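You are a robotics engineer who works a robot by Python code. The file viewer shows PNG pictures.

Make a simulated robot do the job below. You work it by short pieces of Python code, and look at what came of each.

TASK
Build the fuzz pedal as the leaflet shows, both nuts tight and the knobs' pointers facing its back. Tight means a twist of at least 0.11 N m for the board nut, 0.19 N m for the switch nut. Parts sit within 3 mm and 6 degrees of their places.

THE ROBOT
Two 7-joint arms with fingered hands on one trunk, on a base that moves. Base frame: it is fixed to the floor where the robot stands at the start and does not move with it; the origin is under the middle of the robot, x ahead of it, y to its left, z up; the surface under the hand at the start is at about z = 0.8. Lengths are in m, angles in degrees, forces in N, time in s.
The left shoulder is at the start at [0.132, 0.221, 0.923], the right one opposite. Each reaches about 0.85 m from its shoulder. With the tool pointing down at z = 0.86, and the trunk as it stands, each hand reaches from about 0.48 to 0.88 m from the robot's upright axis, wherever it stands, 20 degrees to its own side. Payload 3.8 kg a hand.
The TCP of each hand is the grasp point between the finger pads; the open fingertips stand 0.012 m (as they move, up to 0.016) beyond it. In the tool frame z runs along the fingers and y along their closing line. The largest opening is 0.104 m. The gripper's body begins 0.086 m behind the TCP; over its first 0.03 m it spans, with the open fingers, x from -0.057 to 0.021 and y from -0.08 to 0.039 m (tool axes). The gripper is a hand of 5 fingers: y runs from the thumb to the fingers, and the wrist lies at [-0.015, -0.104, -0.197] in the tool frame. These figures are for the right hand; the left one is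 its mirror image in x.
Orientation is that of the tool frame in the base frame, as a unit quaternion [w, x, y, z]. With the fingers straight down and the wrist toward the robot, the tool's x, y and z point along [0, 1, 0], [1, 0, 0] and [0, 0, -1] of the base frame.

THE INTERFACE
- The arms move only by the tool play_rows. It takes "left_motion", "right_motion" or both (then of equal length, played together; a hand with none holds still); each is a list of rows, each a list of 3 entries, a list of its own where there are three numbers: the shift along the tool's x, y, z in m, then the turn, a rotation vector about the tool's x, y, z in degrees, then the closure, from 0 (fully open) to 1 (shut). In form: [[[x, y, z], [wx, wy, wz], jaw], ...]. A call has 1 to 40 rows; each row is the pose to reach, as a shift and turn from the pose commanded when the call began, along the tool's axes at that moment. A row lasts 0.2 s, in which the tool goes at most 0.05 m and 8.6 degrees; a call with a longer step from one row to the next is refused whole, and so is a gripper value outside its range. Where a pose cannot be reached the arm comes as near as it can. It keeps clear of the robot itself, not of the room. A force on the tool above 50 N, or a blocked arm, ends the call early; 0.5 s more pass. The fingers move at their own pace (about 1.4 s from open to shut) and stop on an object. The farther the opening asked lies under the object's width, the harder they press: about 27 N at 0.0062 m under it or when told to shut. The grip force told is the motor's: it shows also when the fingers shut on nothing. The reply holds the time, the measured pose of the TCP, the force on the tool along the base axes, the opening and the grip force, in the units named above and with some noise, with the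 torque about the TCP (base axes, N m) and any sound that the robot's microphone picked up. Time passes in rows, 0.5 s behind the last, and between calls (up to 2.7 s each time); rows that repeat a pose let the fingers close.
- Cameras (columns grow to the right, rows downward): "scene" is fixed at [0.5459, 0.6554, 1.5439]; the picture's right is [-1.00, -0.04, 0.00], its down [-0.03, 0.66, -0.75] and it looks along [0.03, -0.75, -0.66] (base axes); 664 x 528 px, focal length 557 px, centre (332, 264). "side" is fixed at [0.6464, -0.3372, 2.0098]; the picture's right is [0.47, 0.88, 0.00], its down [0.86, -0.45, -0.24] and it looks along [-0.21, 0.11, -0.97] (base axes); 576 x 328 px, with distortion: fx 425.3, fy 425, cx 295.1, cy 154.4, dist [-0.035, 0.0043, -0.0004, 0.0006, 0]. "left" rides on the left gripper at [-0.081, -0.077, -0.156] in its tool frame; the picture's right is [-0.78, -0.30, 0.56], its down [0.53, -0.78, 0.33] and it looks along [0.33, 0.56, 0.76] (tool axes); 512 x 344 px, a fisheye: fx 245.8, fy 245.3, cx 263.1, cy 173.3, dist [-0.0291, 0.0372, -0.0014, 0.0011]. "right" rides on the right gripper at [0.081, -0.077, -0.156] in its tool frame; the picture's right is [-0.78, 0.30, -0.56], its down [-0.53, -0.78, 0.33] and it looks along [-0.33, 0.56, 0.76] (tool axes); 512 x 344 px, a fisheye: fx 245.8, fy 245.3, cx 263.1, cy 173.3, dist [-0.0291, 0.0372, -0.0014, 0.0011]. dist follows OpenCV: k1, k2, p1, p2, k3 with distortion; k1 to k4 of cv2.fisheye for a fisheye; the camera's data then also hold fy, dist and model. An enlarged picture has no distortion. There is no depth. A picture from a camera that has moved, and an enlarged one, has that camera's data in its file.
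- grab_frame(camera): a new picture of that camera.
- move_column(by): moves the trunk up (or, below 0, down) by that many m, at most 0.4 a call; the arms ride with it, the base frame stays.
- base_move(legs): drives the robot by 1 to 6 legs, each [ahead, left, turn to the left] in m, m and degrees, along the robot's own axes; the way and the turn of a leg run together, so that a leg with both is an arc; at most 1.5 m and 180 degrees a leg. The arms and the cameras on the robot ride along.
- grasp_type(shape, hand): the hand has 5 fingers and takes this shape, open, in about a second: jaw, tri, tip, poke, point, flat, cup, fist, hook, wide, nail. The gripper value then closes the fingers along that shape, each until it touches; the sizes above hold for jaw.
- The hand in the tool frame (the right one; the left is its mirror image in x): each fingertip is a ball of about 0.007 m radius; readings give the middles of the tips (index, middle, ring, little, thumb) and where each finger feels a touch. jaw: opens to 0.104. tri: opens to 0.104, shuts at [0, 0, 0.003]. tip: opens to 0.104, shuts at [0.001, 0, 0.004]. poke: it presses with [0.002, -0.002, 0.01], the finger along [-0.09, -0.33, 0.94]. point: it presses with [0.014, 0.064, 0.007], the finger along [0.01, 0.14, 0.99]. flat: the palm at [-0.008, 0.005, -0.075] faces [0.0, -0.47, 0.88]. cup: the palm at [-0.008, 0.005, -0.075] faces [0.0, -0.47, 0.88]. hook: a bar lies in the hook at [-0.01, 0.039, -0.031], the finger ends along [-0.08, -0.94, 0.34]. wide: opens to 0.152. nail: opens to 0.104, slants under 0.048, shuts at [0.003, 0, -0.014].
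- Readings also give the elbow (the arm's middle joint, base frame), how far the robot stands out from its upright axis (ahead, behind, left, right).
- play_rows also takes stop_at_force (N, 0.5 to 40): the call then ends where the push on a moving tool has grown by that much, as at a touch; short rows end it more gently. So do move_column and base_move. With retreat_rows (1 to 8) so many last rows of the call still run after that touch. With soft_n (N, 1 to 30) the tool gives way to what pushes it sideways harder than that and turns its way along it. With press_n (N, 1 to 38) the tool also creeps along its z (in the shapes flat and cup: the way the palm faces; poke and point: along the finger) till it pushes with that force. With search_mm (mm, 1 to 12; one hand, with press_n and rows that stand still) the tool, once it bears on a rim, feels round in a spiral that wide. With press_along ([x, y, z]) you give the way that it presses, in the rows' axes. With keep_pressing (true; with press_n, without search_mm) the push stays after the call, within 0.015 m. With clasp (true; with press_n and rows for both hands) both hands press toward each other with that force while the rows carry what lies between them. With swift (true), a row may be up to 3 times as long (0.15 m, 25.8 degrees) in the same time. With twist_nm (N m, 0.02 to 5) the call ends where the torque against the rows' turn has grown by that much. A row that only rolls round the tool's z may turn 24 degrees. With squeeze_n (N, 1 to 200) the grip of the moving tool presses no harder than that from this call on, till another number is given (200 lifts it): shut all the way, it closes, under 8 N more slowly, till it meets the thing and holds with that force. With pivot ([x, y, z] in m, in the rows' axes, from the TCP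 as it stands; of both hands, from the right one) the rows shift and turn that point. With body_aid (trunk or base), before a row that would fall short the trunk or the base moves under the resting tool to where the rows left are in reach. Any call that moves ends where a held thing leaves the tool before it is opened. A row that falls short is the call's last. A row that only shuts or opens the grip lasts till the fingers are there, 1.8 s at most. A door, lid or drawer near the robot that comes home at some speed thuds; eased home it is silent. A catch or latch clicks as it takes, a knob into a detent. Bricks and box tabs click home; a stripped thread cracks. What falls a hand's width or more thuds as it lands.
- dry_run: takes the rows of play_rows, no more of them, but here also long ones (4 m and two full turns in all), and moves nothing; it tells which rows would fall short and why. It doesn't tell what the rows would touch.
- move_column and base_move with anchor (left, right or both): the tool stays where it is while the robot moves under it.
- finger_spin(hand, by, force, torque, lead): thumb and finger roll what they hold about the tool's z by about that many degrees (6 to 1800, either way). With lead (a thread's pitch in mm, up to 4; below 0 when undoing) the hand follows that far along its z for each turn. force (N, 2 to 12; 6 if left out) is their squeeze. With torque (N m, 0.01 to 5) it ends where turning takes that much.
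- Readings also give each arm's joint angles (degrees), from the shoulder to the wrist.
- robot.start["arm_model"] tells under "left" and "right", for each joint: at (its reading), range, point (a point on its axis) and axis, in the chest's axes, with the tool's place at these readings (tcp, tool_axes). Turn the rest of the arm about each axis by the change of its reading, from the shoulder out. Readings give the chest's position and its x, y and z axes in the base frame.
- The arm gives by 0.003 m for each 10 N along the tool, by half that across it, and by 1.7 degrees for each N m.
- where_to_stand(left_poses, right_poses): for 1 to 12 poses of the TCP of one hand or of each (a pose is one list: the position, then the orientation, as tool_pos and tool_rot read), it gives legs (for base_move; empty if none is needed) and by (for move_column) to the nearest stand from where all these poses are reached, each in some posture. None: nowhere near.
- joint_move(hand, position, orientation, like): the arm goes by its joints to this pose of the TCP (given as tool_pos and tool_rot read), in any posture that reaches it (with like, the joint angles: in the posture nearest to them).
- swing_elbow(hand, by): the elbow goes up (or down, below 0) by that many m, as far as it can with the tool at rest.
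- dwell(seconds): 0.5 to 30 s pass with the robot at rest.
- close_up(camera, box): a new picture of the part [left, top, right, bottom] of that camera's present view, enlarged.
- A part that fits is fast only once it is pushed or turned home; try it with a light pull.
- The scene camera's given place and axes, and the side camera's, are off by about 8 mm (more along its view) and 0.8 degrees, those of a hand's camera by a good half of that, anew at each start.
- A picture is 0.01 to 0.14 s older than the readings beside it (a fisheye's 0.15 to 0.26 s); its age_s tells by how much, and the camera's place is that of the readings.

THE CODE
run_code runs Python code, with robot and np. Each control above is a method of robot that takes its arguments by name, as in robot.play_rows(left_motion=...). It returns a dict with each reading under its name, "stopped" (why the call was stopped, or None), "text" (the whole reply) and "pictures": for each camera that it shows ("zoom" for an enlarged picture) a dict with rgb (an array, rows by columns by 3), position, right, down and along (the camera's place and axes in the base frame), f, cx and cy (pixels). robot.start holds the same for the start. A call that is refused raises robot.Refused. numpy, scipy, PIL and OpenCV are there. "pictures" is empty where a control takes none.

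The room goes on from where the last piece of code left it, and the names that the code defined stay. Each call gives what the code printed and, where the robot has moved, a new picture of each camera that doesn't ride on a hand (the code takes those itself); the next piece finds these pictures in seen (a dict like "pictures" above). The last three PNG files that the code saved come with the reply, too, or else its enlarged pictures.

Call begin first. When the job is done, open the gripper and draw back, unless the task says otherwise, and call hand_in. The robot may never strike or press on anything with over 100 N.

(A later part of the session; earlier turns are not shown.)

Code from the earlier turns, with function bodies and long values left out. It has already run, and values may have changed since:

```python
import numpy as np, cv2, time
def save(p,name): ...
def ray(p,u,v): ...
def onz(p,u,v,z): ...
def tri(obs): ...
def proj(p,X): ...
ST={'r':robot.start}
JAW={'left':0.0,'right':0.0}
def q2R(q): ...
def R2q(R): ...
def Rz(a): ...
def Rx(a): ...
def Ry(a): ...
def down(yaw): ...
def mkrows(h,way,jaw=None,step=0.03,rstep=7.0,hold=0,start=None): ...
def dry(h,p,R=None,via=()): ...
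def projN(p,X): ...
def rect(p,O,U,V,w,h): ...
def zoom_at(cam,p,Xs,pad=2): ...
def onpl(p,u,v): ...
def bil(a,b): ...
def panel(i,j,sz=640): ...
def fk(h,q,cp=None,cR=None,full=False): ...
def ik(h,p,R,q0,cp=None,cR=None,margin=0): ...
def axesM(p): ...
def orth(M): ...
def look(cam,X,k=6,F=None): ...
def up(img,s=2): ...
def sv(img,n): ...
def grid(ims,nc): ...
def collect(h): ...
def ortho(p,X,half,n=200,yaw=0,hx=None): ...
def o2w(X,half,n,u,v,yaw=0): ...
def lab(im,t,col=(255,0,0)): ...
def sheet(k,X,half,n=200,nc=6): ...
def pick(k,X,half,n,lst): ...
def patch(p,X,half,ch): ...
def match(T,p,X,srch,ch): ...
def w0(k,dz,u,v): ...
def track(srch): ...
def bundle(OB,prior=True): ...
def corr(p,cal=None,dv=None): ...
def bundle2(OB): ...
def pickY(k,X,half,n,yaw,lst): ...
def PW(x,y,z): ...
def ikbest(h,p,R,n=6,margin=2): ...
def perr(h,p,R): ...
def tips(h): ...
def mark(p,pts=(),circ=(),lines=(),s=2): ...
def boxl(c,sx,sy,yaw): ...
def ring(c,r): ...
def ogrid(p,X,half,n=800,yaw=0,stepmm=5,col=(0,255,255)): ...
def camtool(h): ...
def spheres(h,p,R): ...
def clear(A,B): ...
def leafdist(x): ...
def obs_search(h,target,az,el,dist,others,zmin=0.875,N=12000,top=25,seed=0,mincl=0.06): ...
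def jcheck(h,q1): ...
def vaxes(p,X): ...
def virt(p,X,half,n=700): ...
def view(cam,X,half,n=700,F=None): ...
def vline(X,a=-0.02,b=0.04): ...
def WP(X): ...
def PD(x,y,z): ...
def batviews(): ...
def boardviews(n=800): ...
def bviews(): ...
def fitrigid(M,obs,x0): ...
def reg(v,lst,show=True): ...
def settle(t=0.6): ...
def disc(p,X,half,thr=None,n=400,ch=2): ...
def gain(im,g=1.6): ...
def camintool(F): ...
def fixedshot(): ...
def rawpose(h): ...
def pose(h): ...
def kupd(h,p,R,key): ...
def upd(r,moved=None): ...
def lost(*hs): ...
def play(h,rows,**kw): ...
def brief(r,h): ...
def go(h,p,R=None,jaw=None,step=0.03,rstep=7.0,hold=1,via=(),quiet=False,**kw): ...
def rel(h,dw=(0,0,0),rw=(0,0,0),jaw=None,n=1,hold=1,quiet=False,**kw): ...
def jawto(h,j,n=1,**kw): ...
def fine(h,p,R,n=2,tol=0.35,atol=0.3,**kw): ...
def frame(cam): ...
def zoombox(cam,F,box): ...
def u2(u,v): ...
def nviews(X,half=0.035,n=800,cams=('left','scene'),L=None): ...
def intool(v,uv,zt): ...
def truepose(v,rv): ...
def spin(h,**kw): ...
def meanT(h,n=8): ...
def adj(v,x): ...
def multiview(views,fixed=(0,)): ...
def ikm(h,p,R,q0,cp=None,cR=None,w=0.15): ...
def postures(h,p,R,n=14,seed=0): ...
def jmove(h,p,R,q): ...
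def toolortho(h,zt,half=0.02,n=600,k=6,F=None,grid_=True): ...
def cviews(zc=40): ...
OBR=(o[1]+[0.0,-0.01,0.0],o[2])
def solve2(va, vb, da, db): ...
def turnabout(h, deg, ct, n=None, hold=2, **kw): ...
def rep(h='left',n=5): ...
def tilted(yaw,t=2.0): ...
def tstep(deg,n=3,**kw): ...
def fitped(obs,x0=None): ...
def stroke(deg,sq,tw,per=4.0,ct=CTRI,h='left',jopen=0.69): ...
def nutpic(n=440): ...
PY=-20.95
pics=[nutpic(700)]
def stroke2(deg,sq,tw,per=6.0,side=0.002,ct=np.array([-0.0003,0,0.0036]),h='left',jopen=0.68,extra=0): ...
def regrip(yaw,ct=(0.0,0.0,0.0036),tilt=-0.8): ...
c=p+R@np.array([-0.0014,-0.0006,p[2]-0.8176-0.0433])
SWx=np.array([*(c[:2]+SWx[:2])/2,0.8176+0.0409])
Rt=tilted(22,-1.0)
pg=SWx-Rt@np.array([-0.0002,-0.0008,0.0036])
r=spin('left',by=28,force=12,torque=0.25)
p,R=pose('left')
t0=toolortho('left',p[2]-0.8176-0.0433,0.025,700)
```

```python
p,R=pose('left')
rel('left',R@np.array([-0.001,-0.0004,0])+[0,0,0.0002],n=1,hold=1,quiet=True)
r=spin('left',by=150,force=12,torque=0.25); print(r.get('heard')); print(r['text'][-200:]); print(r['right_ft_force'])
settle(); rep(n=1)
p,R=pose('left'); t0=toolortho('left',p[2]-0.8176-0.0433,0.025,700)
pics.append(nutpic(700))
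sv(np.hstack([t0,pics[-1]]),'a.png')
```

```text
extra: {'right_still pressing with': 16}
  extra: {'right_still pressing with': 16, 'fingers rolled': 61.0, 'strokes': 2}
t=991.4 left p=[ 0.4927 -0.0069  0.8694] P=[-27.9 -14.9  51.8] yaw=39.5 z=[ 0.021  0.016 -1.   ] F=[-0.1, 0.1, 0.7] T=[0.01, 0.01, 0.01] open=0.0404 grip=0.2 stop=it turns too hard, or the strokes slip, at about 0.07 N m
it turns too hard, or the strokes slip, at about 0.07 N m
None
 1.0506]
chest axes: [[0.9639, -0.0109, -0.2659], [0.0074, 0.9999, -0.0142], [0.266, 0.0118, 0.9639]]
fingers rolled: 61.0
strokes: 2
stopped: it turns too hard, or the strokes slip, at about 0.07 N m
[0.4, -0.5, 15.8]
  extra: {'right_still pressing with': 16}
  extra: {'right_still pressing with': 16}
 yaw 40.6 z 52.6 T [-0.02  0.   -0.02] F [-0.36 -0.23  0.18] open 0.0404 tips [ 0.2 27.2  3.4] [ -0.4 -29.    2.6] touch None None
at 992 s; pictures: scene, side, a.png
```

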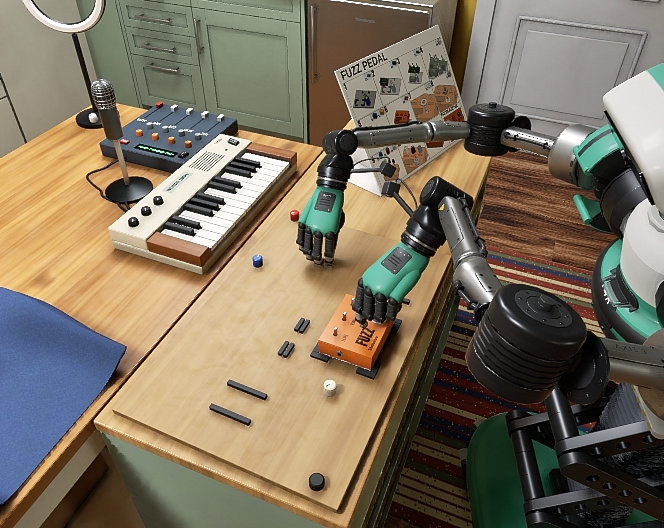

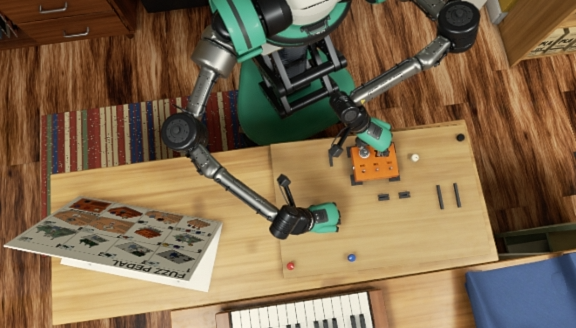

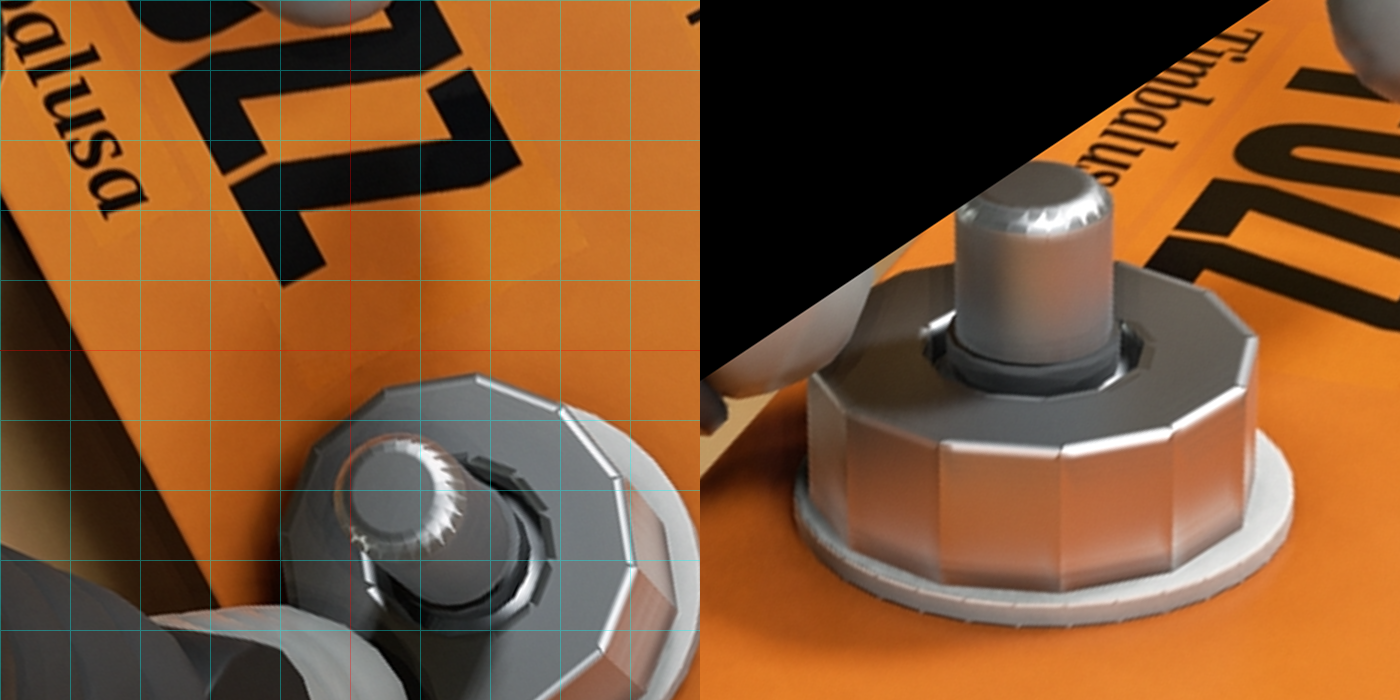

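```python
rel('left',[0,0,0.035],n=4,hold=1,quiet=True)
r=robot.grasp_type(shape='tri',hand='left'); upd(r); JAW['left']=0.0
_play=play
Rt=tilted(20,-0.8); pg=SWx-Rt@np.array([0.0,0.0,0.0036])
go('left',pg+[0,0,0.035],Rt,jaw=0.67,step=0.01,rstep=6,hold=3,quiet=True)
go('left',pg+[0,0,0.003],Rt,step=0.006,hold=2,quiet=True)
settle(); rep(n=1)
p,R=pose('left'); t0=toolortho('left',p[2]-0.8176-0.0433,0.025,700)
pics.append(nutpic(700))
sv(np.hstack([t0,pics[-1]]),'a.png')
```

```text
extra: {'right_still pressing with': 16}
  extra: {'right_still pressing with': 16}
  extra: {'right_still pressing with': 16}
  extra: {'right_still pressing with': 16}
  extra: {'right_still pressing with': 16}
  extra: {'right_still pressing with': 16}
 yaw 19.9 z 47.4 T [-0.01 -0.01  0.01] F [-0.29  0.01  0.02] open 0.0331 tips [-8.1 23.7  4.2] [ -0.6 -25.2   3. ] touch None None
at 1000 s; pictures: scene, side, a.png
```

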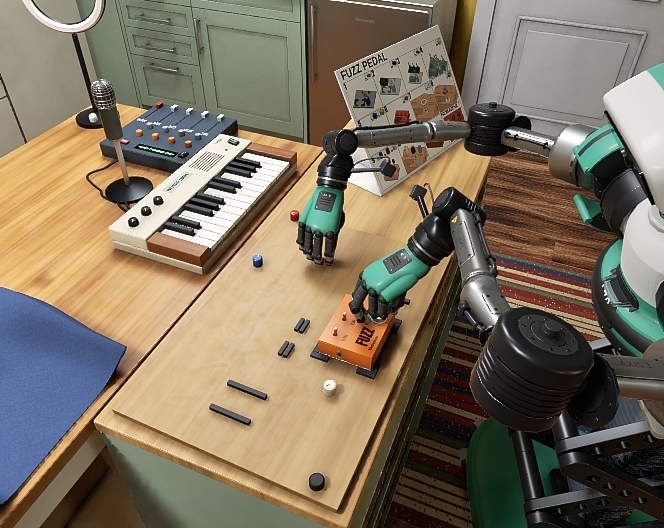

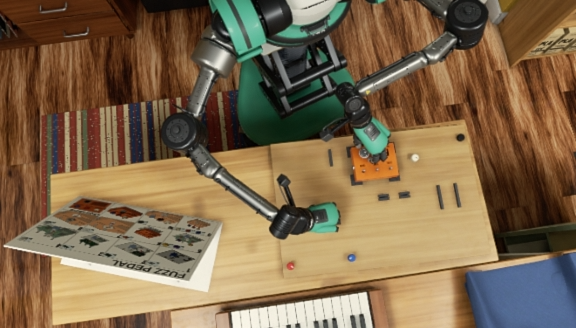

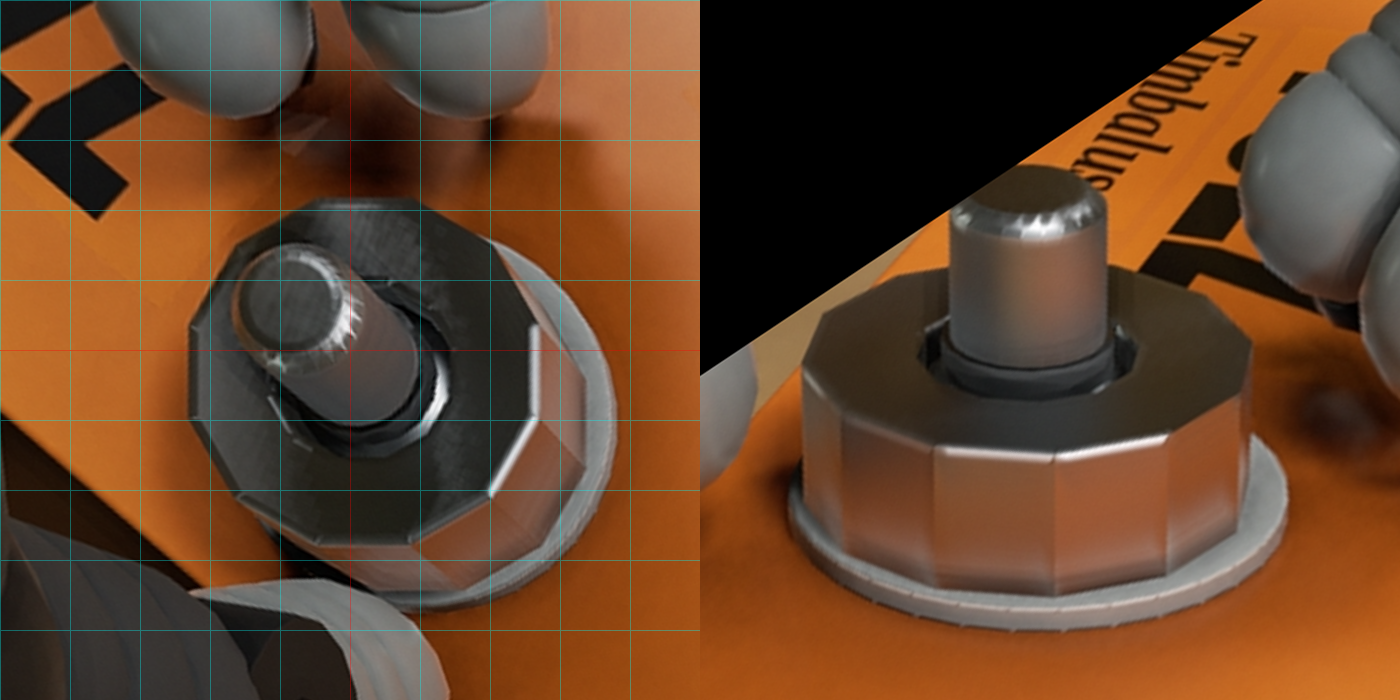

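```python
import io,contextlib
p,R=pose('left')
c=p+R@np.array([-0.001,-0.0015,p[2]-0.8176-0.0433]); print(WP(c))
SWx=np.array([*(0.6*c[:2]+0.4*SWx[:2]),0.8176+0.0411])
def quiet(f,*a,**k):
    s=io.StringIO()
    with contextlib.redirect_stdout(s): out=f(*a,**k)
    print('\n'.join(l for l in s.getvalue().splitlines() if 'still pressing' not in l)); return out
band=[nutpic(700)[400:560]]
for deg,side in [(-15,0.0015),(-20,0.002),(-24,0.002)]:
    quiet(regrip,20,ct=(-0.0003,0.0,0.0036))
    rs=quiet(stroke2,deg,200,0.33,per=6,side=side,ct=np.array([-0.0003,0,0.0036]))
    quiet(settle); band.append(nutpic(700)[400:560])
    if np.hypot(*rs[0]['left_ft_force'][:2])>10: break
sv(np.vstack(band),'a.png')
```

```text
[-28.2717 -29.8528  43.2934]
t=1002.3 left p=[ 0.4875 -0.0198  0.8623] P=[-28.2 -28.8  44.7] yaw=19.9 z=[ 0.014  0.005 -1.   ] F=[0.24, -0.16, -0.44] T=[-0.02, 0.0, 0.0] open=0.0331 grip=0.1 stop=
 yaw 19.9 z 44.7 T [-0.01 -0.02  0.03] F [ 0.27 -0.16  0.12] open 0.0331 tips [-8.1 23.7  4.2] [ -0.6 -25.2   3. ] touch None None
t 1004.5 T [0.0, -0.04, 0.1] F [-1.5, -0.4, -0.8] grip 27.2 None None
   tips [[-10.9, 15.1, 3.8], [10.5, 13.3, 2.3], [-3.5, -17.6, 3.1]] touch [[-0.0079, 0.0121, 0.0034], [0.008, 0.01, 0.0064], None, None, [-0.0022, -0.012, 0.002]]
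None

t=1009.6 left p=[ 0.4873 -0.0199  0.8622] P=[-28.3 -29.   44.6] yaw=20.0 z=[ 0.012  0.006 -1.   ] F=[-0.19, 0.34, 0.04] T=[-0.01, 0.0, 0.01] open=0.0335 grip=0.1 stop=
 yaw 20.0 z 44.6 T [ 0.01  0.03 -0.02] F [-0.18  0.09 -0.23] open 0.0335 tips [-9.7 24.6  3.3] [  0.3 -24.7   2.7] touch None None
t 1012.0 T [0.0, -0.04, 0.2] F [0.4, 0.8, 0.4] grip 26.9 None None
   tips [[-7.4, 16.6, 5.3], [9.1, 14.3, 3.1], [-5.1, -16.1, 2.0]] touch [[-0.0067, 0.0127, 0.0039], [0.0051, 0.0109, 0.0071], None, None, [-0.0044, -0.0123, 0.0027]]
None

t=1017.1 left p=[ 0.4872 -0.0196  0.8622] P=[-28.5 -28.7  44.6] yaw=20.0 z=[ 0.013  0.004 -1.   ] F=[-0.26, 0.09, 0.56] T=[0.01, 0.04, 0.01] open=0.0349 grip=0.1 stop=
 yaw 20.0 z 44.6 T [0.   0.02 0.01] F [ 0.13 -0.24  0.08] open 0.0349 tips [-7.4 24.   4.1] [ -1.2 -25.7   2.5] touch None None
t 1019.9 T [0.04, -0.03, 0.2] F [0.1, 0.2, 0.3] grip 27.0 None None
   tips [[-8.6, 16.9, 4.4], [10.1, 11.9, 2.9], [-7.1, -15.9, 3.8]] touch [[-0.0081, 0.0134, 0.0039], [0.007, 0.0097, 0.0068], None, None, [-0.0049, -0.0104, 0.0029]]
None
at 1022 s; pictures: scene, side, a.png
```

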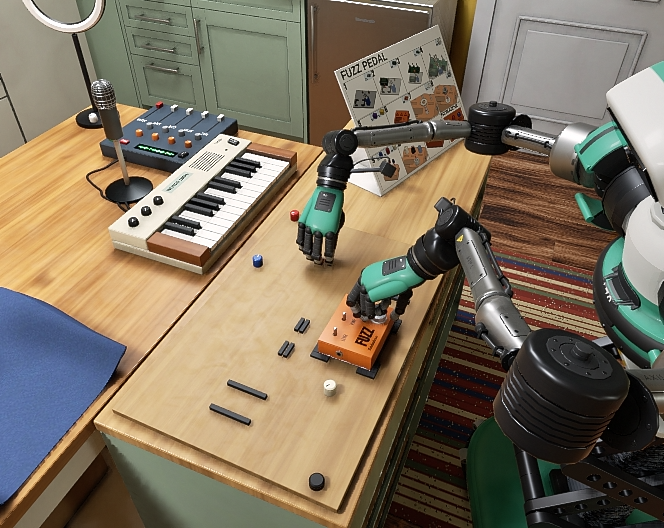

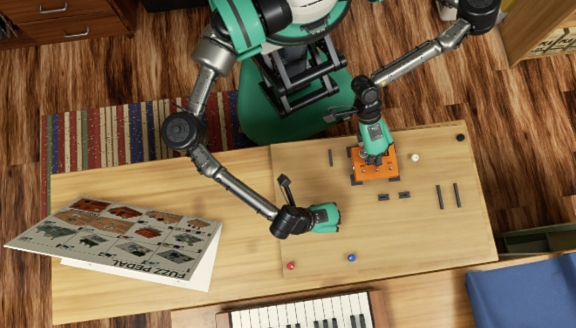

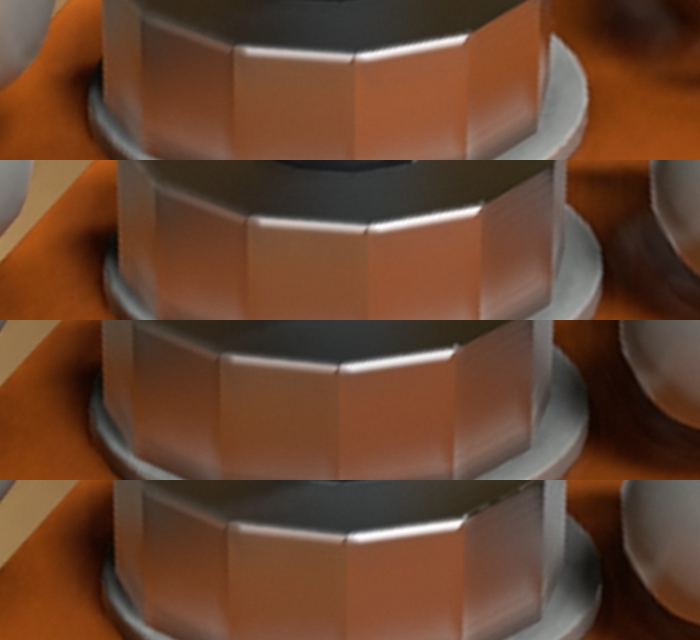

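```python
def nutang(im=None):
    im=nutpic(700) if im is None else im
    return im[400:560]
band=band[-1:]
for yw,deg,side,tw in [(15,-21,0.0025,0.33),(13,-21,0.003,0.33),(11,-22,0.003,0.33)]:
    quiet(regrip,yw,ct=(-0.0003,0.0,0.0036))
    rs=quiet(stroke2,deg,200,tw,per=7,side=side,ct=np.array([-0.0003,0,0.0036]))
    quiet(settle); band.append(nutang())
    if np.hypot(*rs[0]['left_ft_force'][:2])>10 or rs[0]['stopped']: break
sv(np.vstack(band),'a.png')
```

```text
t=1024.8 left p=[ 0.4869 -0.0197  0.8623] P=[-28.8 -28.9  44.7] yaw=15.0 z=[ 0.013  0.003 -1.   ] F=[-0.19, 0.11, -0.11] T=[-0.01, 0.0, -0.04] open=0.0329 grip=0.1 stop=
 yaw 15.0 z 44.7 T [-0.01  0.02  0.01] F [-0.41 -0.09 -0.41] open 0.0329 tips [-7.8 24.6  4. ] [  0.3 -24.6   2.9] touch None None
t 1027.0 T [0.06, -0.05, 0.13] F [0.5, 4.5, 0.7] grip 27.0 None None
   tips [[-9.5, 17.2, 5.3], [9.0, 12.7, 3.7], [-2.2, -15.1, 3.1]] touch [[-0.0091, 0.0137, 0.0053], [0.0046, 0.0098, 0.007], None, None, [-0.0023, -0.0113, 0.0029]]
None

t=1032.6 left p=[ 0.4879 -0.0201  0.8622] P=[-27.7 -28.9  44.7] yaw=12.8 z=[ 0.013  0.002 -1.   ] F=[-0.05, -0.13, 0.03] T=[0.0, 0.01, 0.0] open=0.0349 grip=0.0 stop=
 yaw 12.7 z 44.6 T [-0.04  0.02 -0.03] F [ 0.03 -0.15 -0.24] open 0.0349 tips [-8.6 24.1  4. ] [ -0.2 -25.8   2.8] touch None None
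t 1035.2 T [0.05, -0.1, 0.16] F [2.3, 0.1, -0.8] grip 26.6 None None
   tips [[-8.9, 15.3, 3.6], [9.4, 12.8, 3.3], [-6.9, -16.8, 3.7]] touch [[-0.0075, 0.0108, 0.0045], [0.0052, 0.0097, 0.0084], None, None, [-0.0049, -0.0131, 0.0033]]
None

t=1039.9 left p=[ 0.4877 -0.0199  0.8622] P=[-27.9 -28.8  44.6] yaw=11.0 z=[ 0.011  0.003 -1.   ] F=[0.11, 0.26, 0.02] T=[0.02, 0.0, 0.0] open=0.0348 grip=0.1 stop=
 yaw 11.0 z 44.6 T [ 0.    0.   -0.01] F [ 0.23 -0.01 -0.02] open 0.0348 tips [-9.4 24.1  4.6] [  0.9 -24.4   4. ] touch None None
t 1042.7 T [0.05, 0.01, 0.29] F [-0.2, -0.2, 0.7] grip 26.9 None None
   tips [[-8.5, 16.7, 3.3], [10.4, 12.3, 3.4], [-5.0, -15.5, 2.1]] touch [[-0.0082, 0.0127, 0.0041], [0.0058, 0.0097, 0.0069], None, None, [-0.0054, -0.0126, 0.003]]
None
at 1045 s; pictures: scene, side, a.png
```

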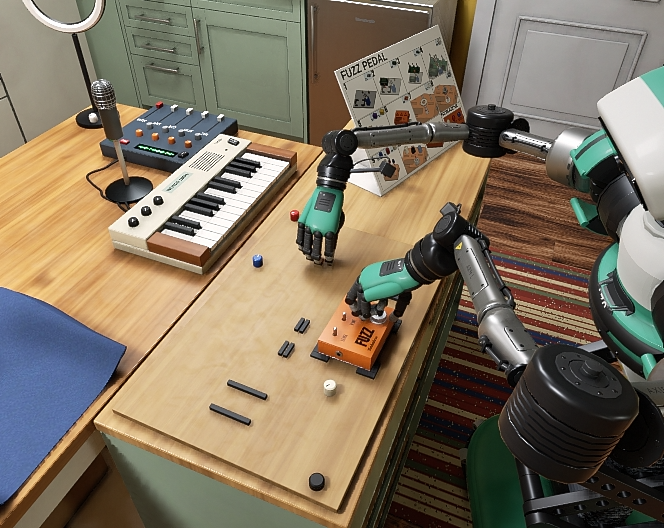

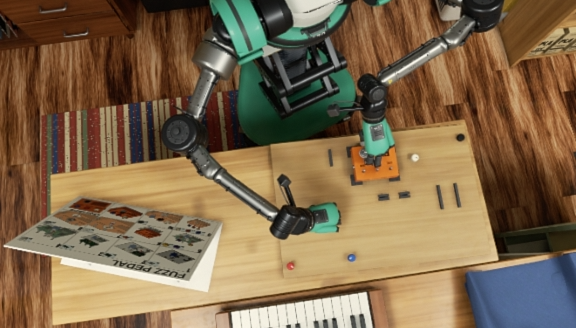

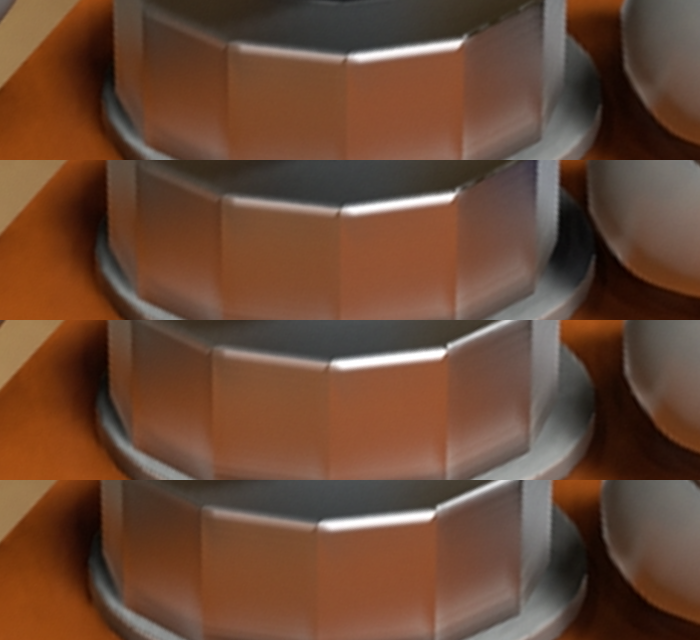

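```python
quiet(rel,'left',[0,0,0.07],n=5,hold=1)
r=robot.grasp_type(shape='tip',hand='left'); upd(r); JAW['left']=0.0
lost('right')
rel('right',[0,0,0.012],n=3,hold=1)
rel('right',[0,0,0.08],n=4,hold=1)
r=robot.grasp_type(shape='tip',hand='right'); upd(r); JAW['right']=0.0
settle()
S=frame('scene')
KC=onz(S,330,385,0.8317); KB=onz(S,257,258,0.8317); KR=onz(S,294,213,0.8317); CAP=onz(S,317,479,0.823)
print(KC,KB,KR,CAP)
print(dry('left',KC+[0,0,0.08],down(30))); print(dry('right',KB+[0,0,0.07],down(30)))
print(ST['r']['left_elbow'],ST['r']['right_elbow'],ST['r']['right_joint angles'])
vs=[view('scene',k,0.025,430,F=S) for k in (KC,KB,KR,CAP)]
sv(np.hstack([v['rgb'] for v in vs]),'a.png')
```

```text
t=1046.4 left p=[ 0.4879 -0.0163  0.9323] P=[-29.1 -25.4 114.7] yaw=-11.1 z=[ 0.014 -0.005 -1.   ] F=[-0.5, -0.1, -0.4] T=[-0.01, 0.0, 0.0] open=0.0328 grip=0.1 stop=
  extra: {'right_still pressing with': 16}
t=1049.5 right p=[ 0.5842 -0.2084  0.8256] P=[ 129.5 -170.3    8. ] yaw=74.8 z=[ 0.002 -0.002 -1.   ] F=[0.2, -0.9, 0.5] T=[0.02, -0.02, -0.02] open=0.0052 grip=0.0 stop=
t=1050.9 right p=[ 0.5842 -0.2083  0.9055] P=[ 129.6 -170.2   87.9] yaw=74.8 z=[ 0.002 -0.002 -1.   ] F=[0.2, -0.6, -0.1] T=[-0.02, -0.05, 0.01] open=0.0052 grip=0.0 stop=
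[0.5648 0.1124 0.8317] [ 0.7248 -0.1864  0.8317] [ 0.6673 -0.3421  0.8317] [0.5747 0.2634 0.823 ]
every row is in reach
left fingertips at the last pose, as now bent (base frame): [[0.616, 0.14, 0.91], [0.557, 0.117, 0.959], [0.547, 0.129, 0.967], [0.541, 0.138, 0.974], [0.513, 0.081, 0.91]]
every row is in reach
right fingertips at the last pose, as now bent (base frame): [[0.771, -0.158, 0.898], [0.726, -0.195, 0.949], [0.732, -0.211, 0.956], [0.735, -0.221, 0.962], [0.674, -0.215, 0.9]]
[0.3427, 0.328, 1.1385] [0.2804, -0.4369, 1.0148] [94.9, 52.6, -65.7, 81.3, 109.1, -79.4, -47.9]
at 1055 s; pictures: scene, side, a.png
```

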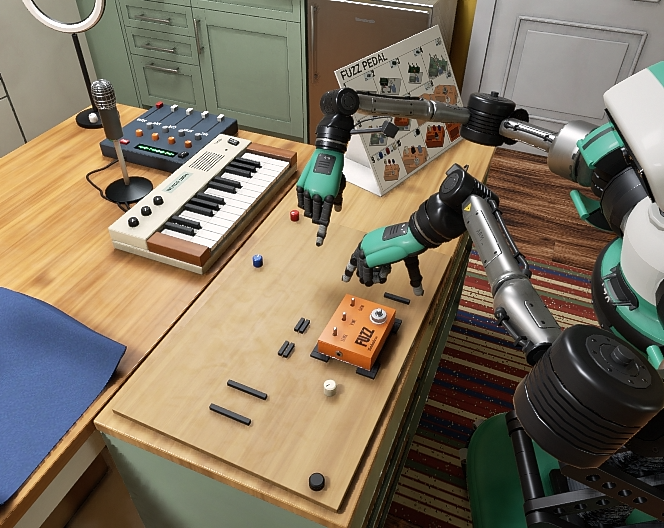

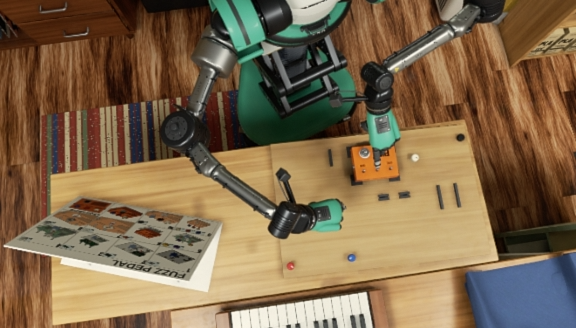

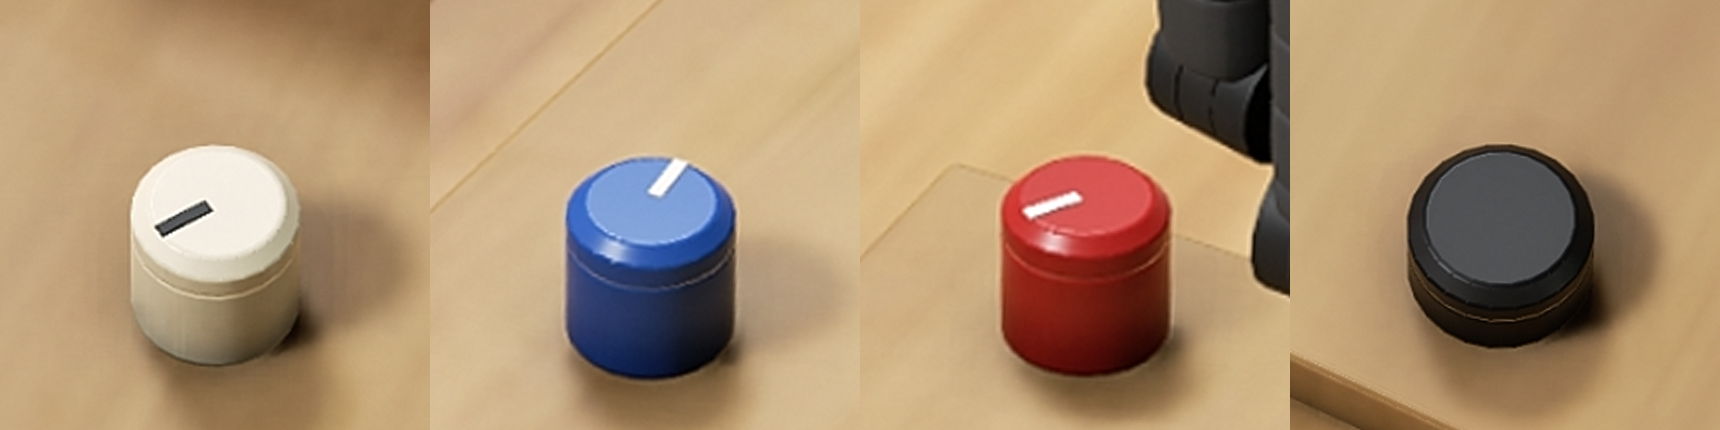

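```python
def pdir(v,u0,u1,z):
    q=onz(v,*u1,z)-onz(v,*u0,z); return np.degrees(np.arctan2(q[1],q[0]))
print('cream',pdir(vs[0],(210,206),(158,232),0.8317),onz(vs[0],215,204,0.8317))
print('blue',pdir(vs[1],(223,193),(250,160),0.8317),onz(vs[1],221,201,0.8317))
print('red',pdir(vs[2],(220,197),(166,213),0.8317),onz(vs[2],227,195,0.8317))
print('cap',onz(vs[3],211,217,0.823))
F=frame('side')
z=robot.close_up(camera='side',box=[0,185,230,300])['pictures']['zoom']
sv(np.ascontiguousarray(z['rgb'][::-1,::-1]),'a.png')
z=robot.close_up(camera='scene',box=[380,105,475,185])['pictures']['zoom']
sv(up(z['rgb'],2),'b.png')
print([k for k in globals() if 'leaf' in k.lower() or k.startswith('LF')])
import os; print(os.listdir('.'))
```

```text
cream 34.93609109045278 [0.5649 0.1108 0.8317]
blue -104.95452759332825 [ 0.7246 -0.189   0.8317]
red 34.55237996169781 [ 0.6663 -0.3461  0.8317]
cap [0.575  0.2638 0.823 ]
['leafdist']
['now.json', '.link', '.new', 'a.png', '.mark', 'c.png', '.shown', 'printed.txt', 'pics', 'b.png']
at 1057 s; pictures: a.png, b.png
```

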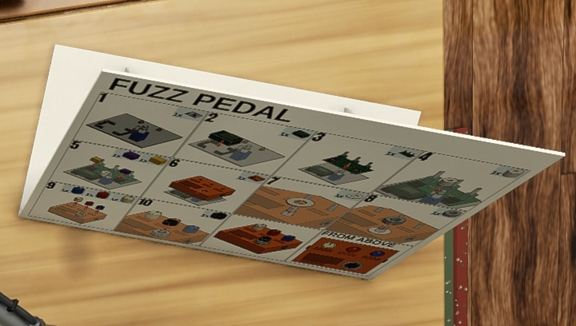

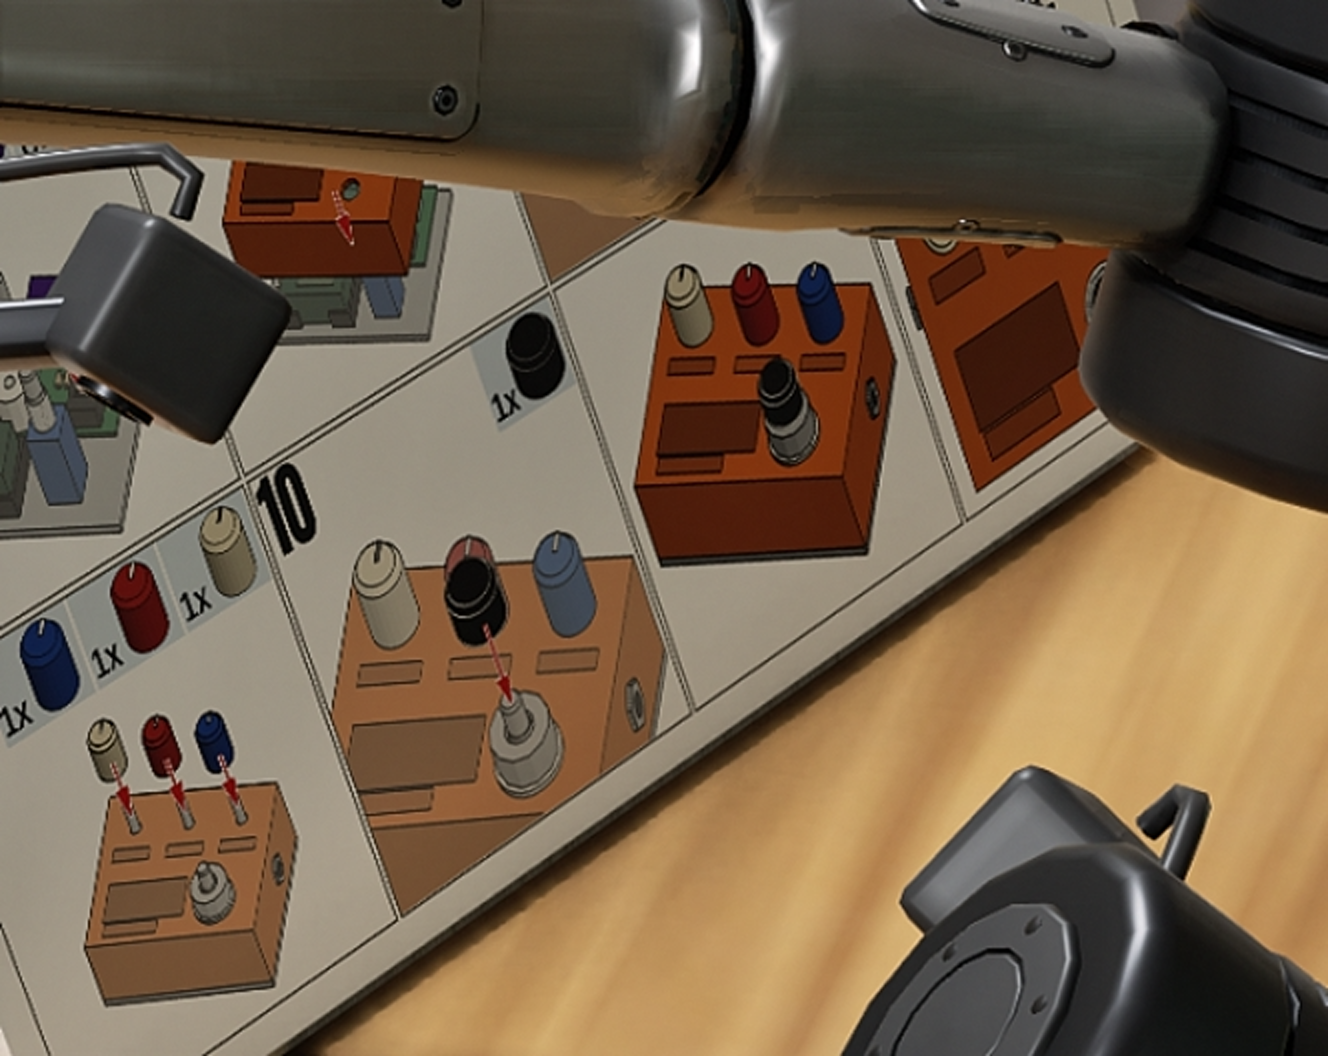

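```python
KC=np.array([0.5649,0.1105,0.8317]); KB=np.array([0.7246,-0.189,0.8317]); KR=np.array([0.6663,-0.3461,0.8317]); CAP=np.array([0.575,0.2635,0.823])
go('left',KC+[0,0,0.09],down(35),jaw=0.68,step=0.025,hold=0)
go('left',KC+[0,0,0.03],down(35),step=0.012,hold=1)
OBRn=(OBR[0]+[0.02,0.005,0.0],OBR[1])
print(dry('right',*OBRn))
go('right',OBRn[0],OBRn[1],jaw=0.8,via=[(pose('right')[0]+[0.02,0.03,0.02],None)],step=0.025,hold=2)
settle()
a,b,c=nviews(KC,0.03,580,cams=('left','right','scene'),L=[vline(KC,-0.02,0.01)])
p,R=pose('left')
sv(toolortho('left',p[2]-0.8317,0.025,700),'b.png')
```

```text
t=1061.4 left p=[0.5653 0.1096 0.9212] P=[ -1.8 119.9 103.6] yaw=34.8 z=[-0.004 -0.    -1.   ] F=[-0.2, -0.5, -0.6] T=[-0.03, 0.03, -0.01] open=0.0335 grip=0.0 stop=
t=1063.9 left p=[0.5654 0.1102 0.8625] P=[ -1.9 120.5  44.9] yaw=35.0 z=[-0.003  0.003 -1.   ] F=[-0.6, 0.3, -0.5] T=[-0.01, -0.01, 0.02] open=0.0341 grip=0.0 stop=
every row is in reach
right fingertips at the last pose, as now bent (base frame): [[0.673, -0.021, 0.934], [0.671, -0.099, 0.93], [0.687, -0.108, 0.93], [0.697, -0.115, 0.931], [0.647, -0.102, 0.859]]
t=1067.2 right p=[ 0.6621 -0.0612  0.9004] P=[149.7  -5.   82.8] yaw=72.0 z=[-0.057  0.701 -0.711] F=[0.14, -0.06, -0.35] T=[0.01, -0.02, -0.01] open=0.0204 grip=0.1 stop=
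at 1068 s; pictures: scene, side, a.png, b.png
```

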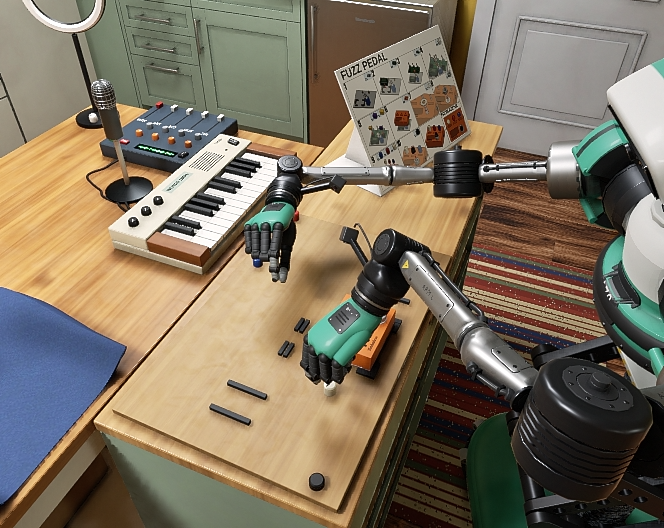

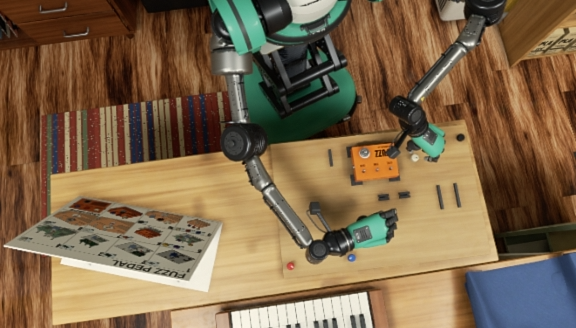

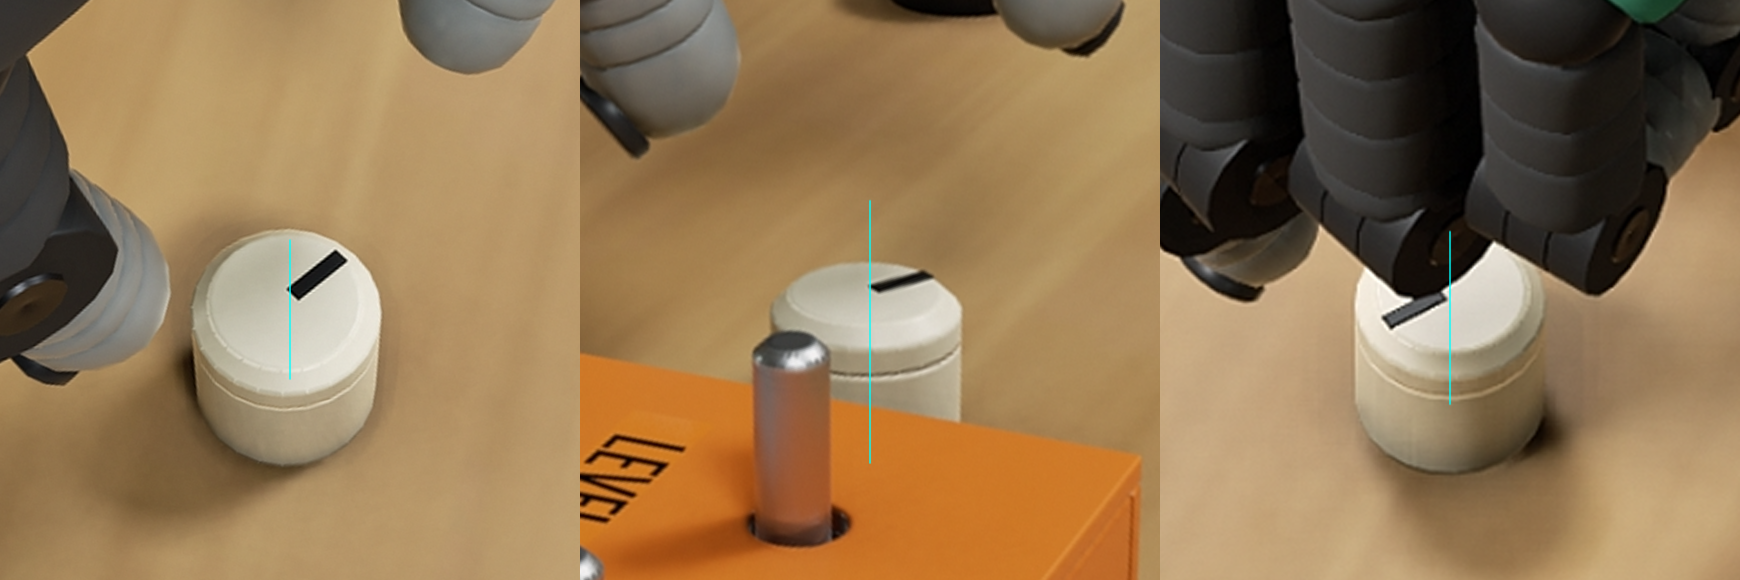

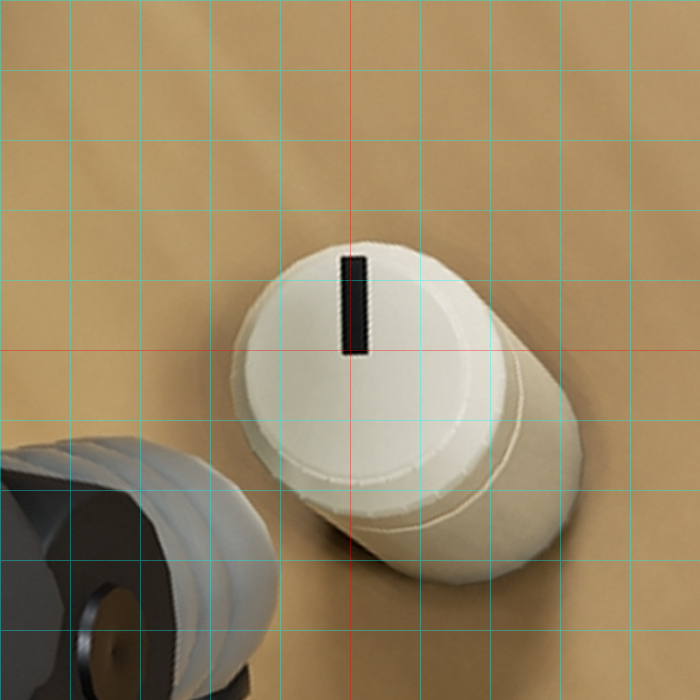

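```python
x,e=tri([(a,286,299),(b,286,290)]); print(x,e)
p,R=pose('left')
kc=p+R@np.array([-0.0006,-0.0014,p[2]-0.8317]); print(kc)
pg=kc-R@np.array([0.0,-0.0008,0]); pg[2]=0.8272
go('left',pg,down(35.3),step=0.006,hold=2,stop_at_force=2.5)
r=jawto('left',1.0,n=1,squeeze_n=7); brief(r,'left'); print(r.get('left_touch'),r['left_fingertips'])
r=rel('left',[0,0,0.03],n=4,hold=2); print(r.get('left_touch'))
settle()
p,R=pose('left'); Xk=p+R@[0,-0.001,0.005]
a,b=nviews(Xk,0.03,800,cams=('left','right'),L=[vline(Xk,-0.015,0.015)])
sv(toolortho('left',-0.004,0.025,700),'b.png')
```

```text
[0.5645 0.1091 0.8322] [0.0001, 0.0001]
[0.5644 0.1091 0.8317]
t=1069.8 left p=[0.565  0.1096 0.8273] P=[ -2.1 119.7   9.7] yaw=35.3 z=[ 0.002  0.002 -1.   ] F=[-0.14, -0.05, 0.16] T=[-0.02, -0.03, -0.02] open=0.0341 grip=0.1 stop=
t=1071.9 left p=[0.5651 0.1096 0.8273] P=[ -2.  119.8   9.7] yaw=35.3 z=[ 0.003  0.003 -1.   ] F=[0.0, -0.19, 0.12] T=[0.02, 0.0, -0.01] open=0.0192 grip=3.1 stop=
[[0.0011, 0.0098, 0.0035], None, None, None, [0.0011, -0.0095, 0.0019]] [[-0.0001, 0.015, 0.0038], [0.0088, -0.0032, -0.0547], [0.0252, -0.0073, -0.062], [0.0356, -0.0066, -0.0683], [0.0001, -0.0156, 0.0023]]
t=1073.2 left p=[0.5651 0.1096 0.8573] P=[ -2.  119.8  39.7] yaw=35.3 z=[ 0.004  0.003 -1.   ] F=[-0.09, -0.17, 0.04] T=[0.01, 0.02, 0.0] open=0.019 grip=3.0 stop=
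[[0.0012, 0.0108, 0.0038], None, None, None, [0.0006, -0.0104, 0.0022]]
at 1074 s; pictures: scene, side, a.png, b.png
```

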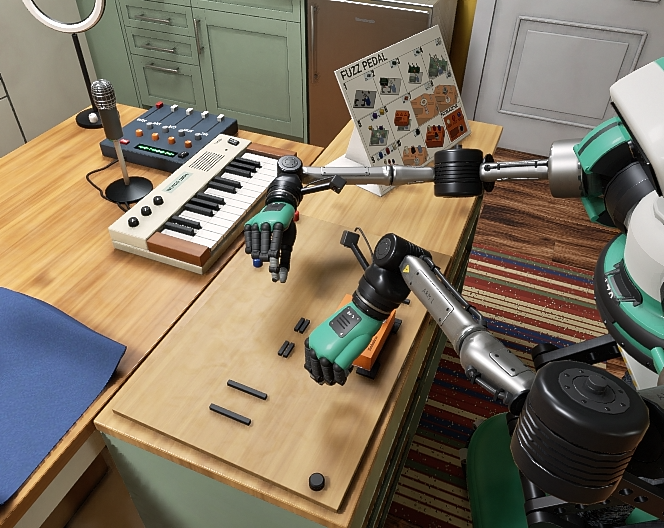

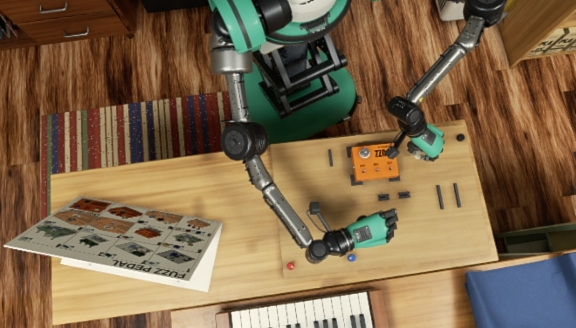

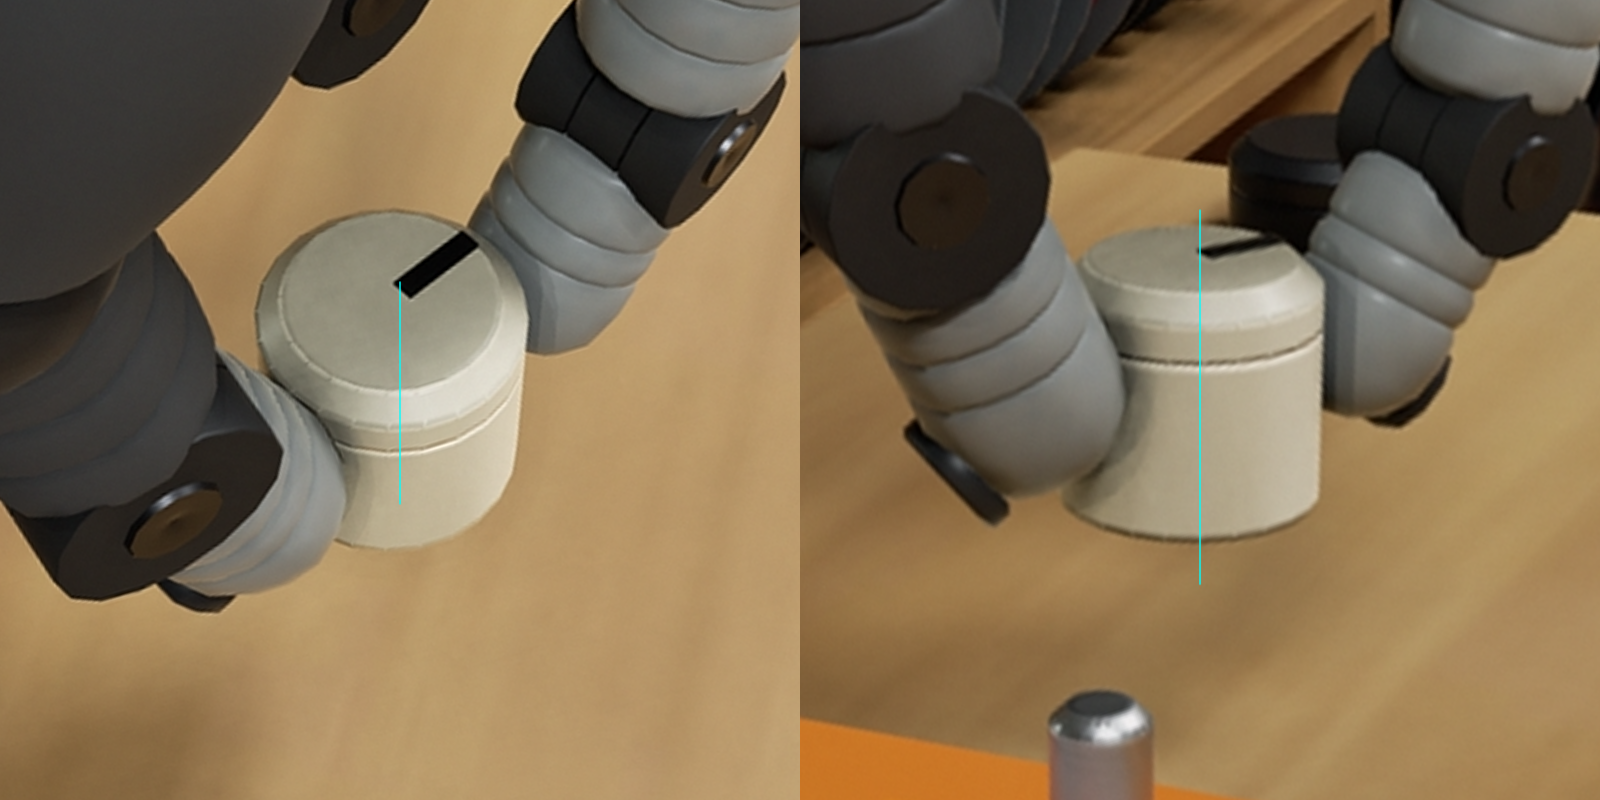

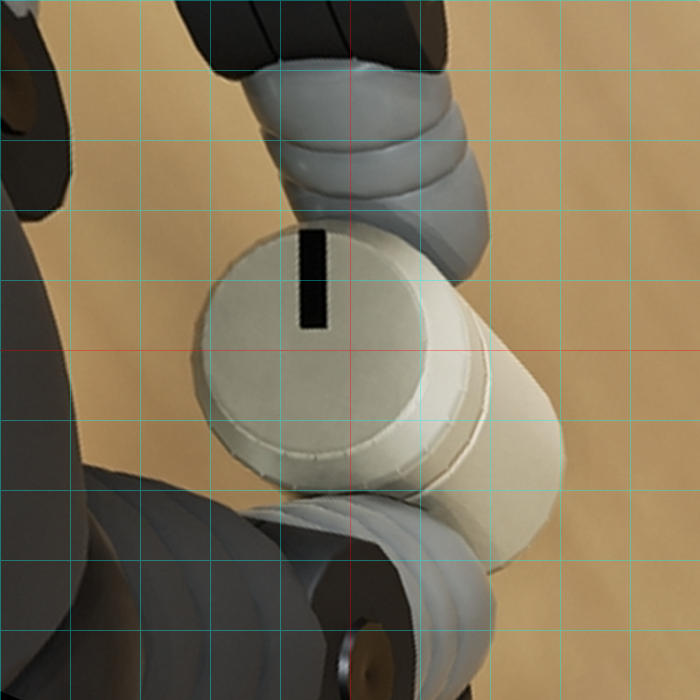

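```python
p,R=pose('left')
xt,e=tri([(a,391,297),(b,395,258)]); xb,e2=tri([(a,390,447),(b,391,497)])
print(R.T@(xt-p)*1000,e,R.T@(xb-p)*1000,e2)
kb=R.T@(xb-p); kb[2]=0.0152
Rk=down(PY)
S1=PW(25.7-1.0,37.5,47.6)
pt=S1+[0,0,0.004]-Rk@kb
go('left',[p[0],p[1],0.905],R,step=0.015,hold=0)
go('left',[pt[0],pt[1],0.905],Rk,step=0.015,rstep=5,hold=1)
go('left',pt,Rk,step=0.006,hold=2)
settle()
a,b=nviews(S1,0.03,800,cams=('left','right'),L=[vline(S1,-0.016,0.025)])
print(ST['r']['left_gripper_force'],ST['r']['left_elbow'])
```

```text
[ 1.7787 -0.1618 -5.7131] [0.0, 0.0] [ 1.3391 -0.883  13.1679] [0.0, 0.0]
t=1075.0 left p=[0.5649 0.11   0.9052] P=[ -2.3 120.1  87.6] yaw=35.3 z=[ 0.004  0.003 -1.   ] F=[-0.9, -0.1, -0.7] T=[-0.05, 0.02, 0.0] open=0.019 grip=2.9 stop=
t=1078.6 left p=[0.5607 0.0216 0.9047] P=[25.4 36.1 87.2] yaw=-20.8 z=[ 0.001 -0.003 -1.   ] F=[-0.2, 0.2, 0.1] T=[-0.02, 0.02, 0.0] open=0.0178 grip=3.7 stop=
t=1080.8 left p=[0.561  0.0215 0.8846] P=[25.7 36.1 67. ] yaw=-21.0 z=[ 0.  0. -1.] F=[0.02, 0.16, -0.02] T=[0.0, -0.01, -0.03] open=0.0177 grip=3.1 stop=
2.8 [0.3389, 0.3533, 1.1116]
at 1081 s; pictures: scene, side, a.png
```

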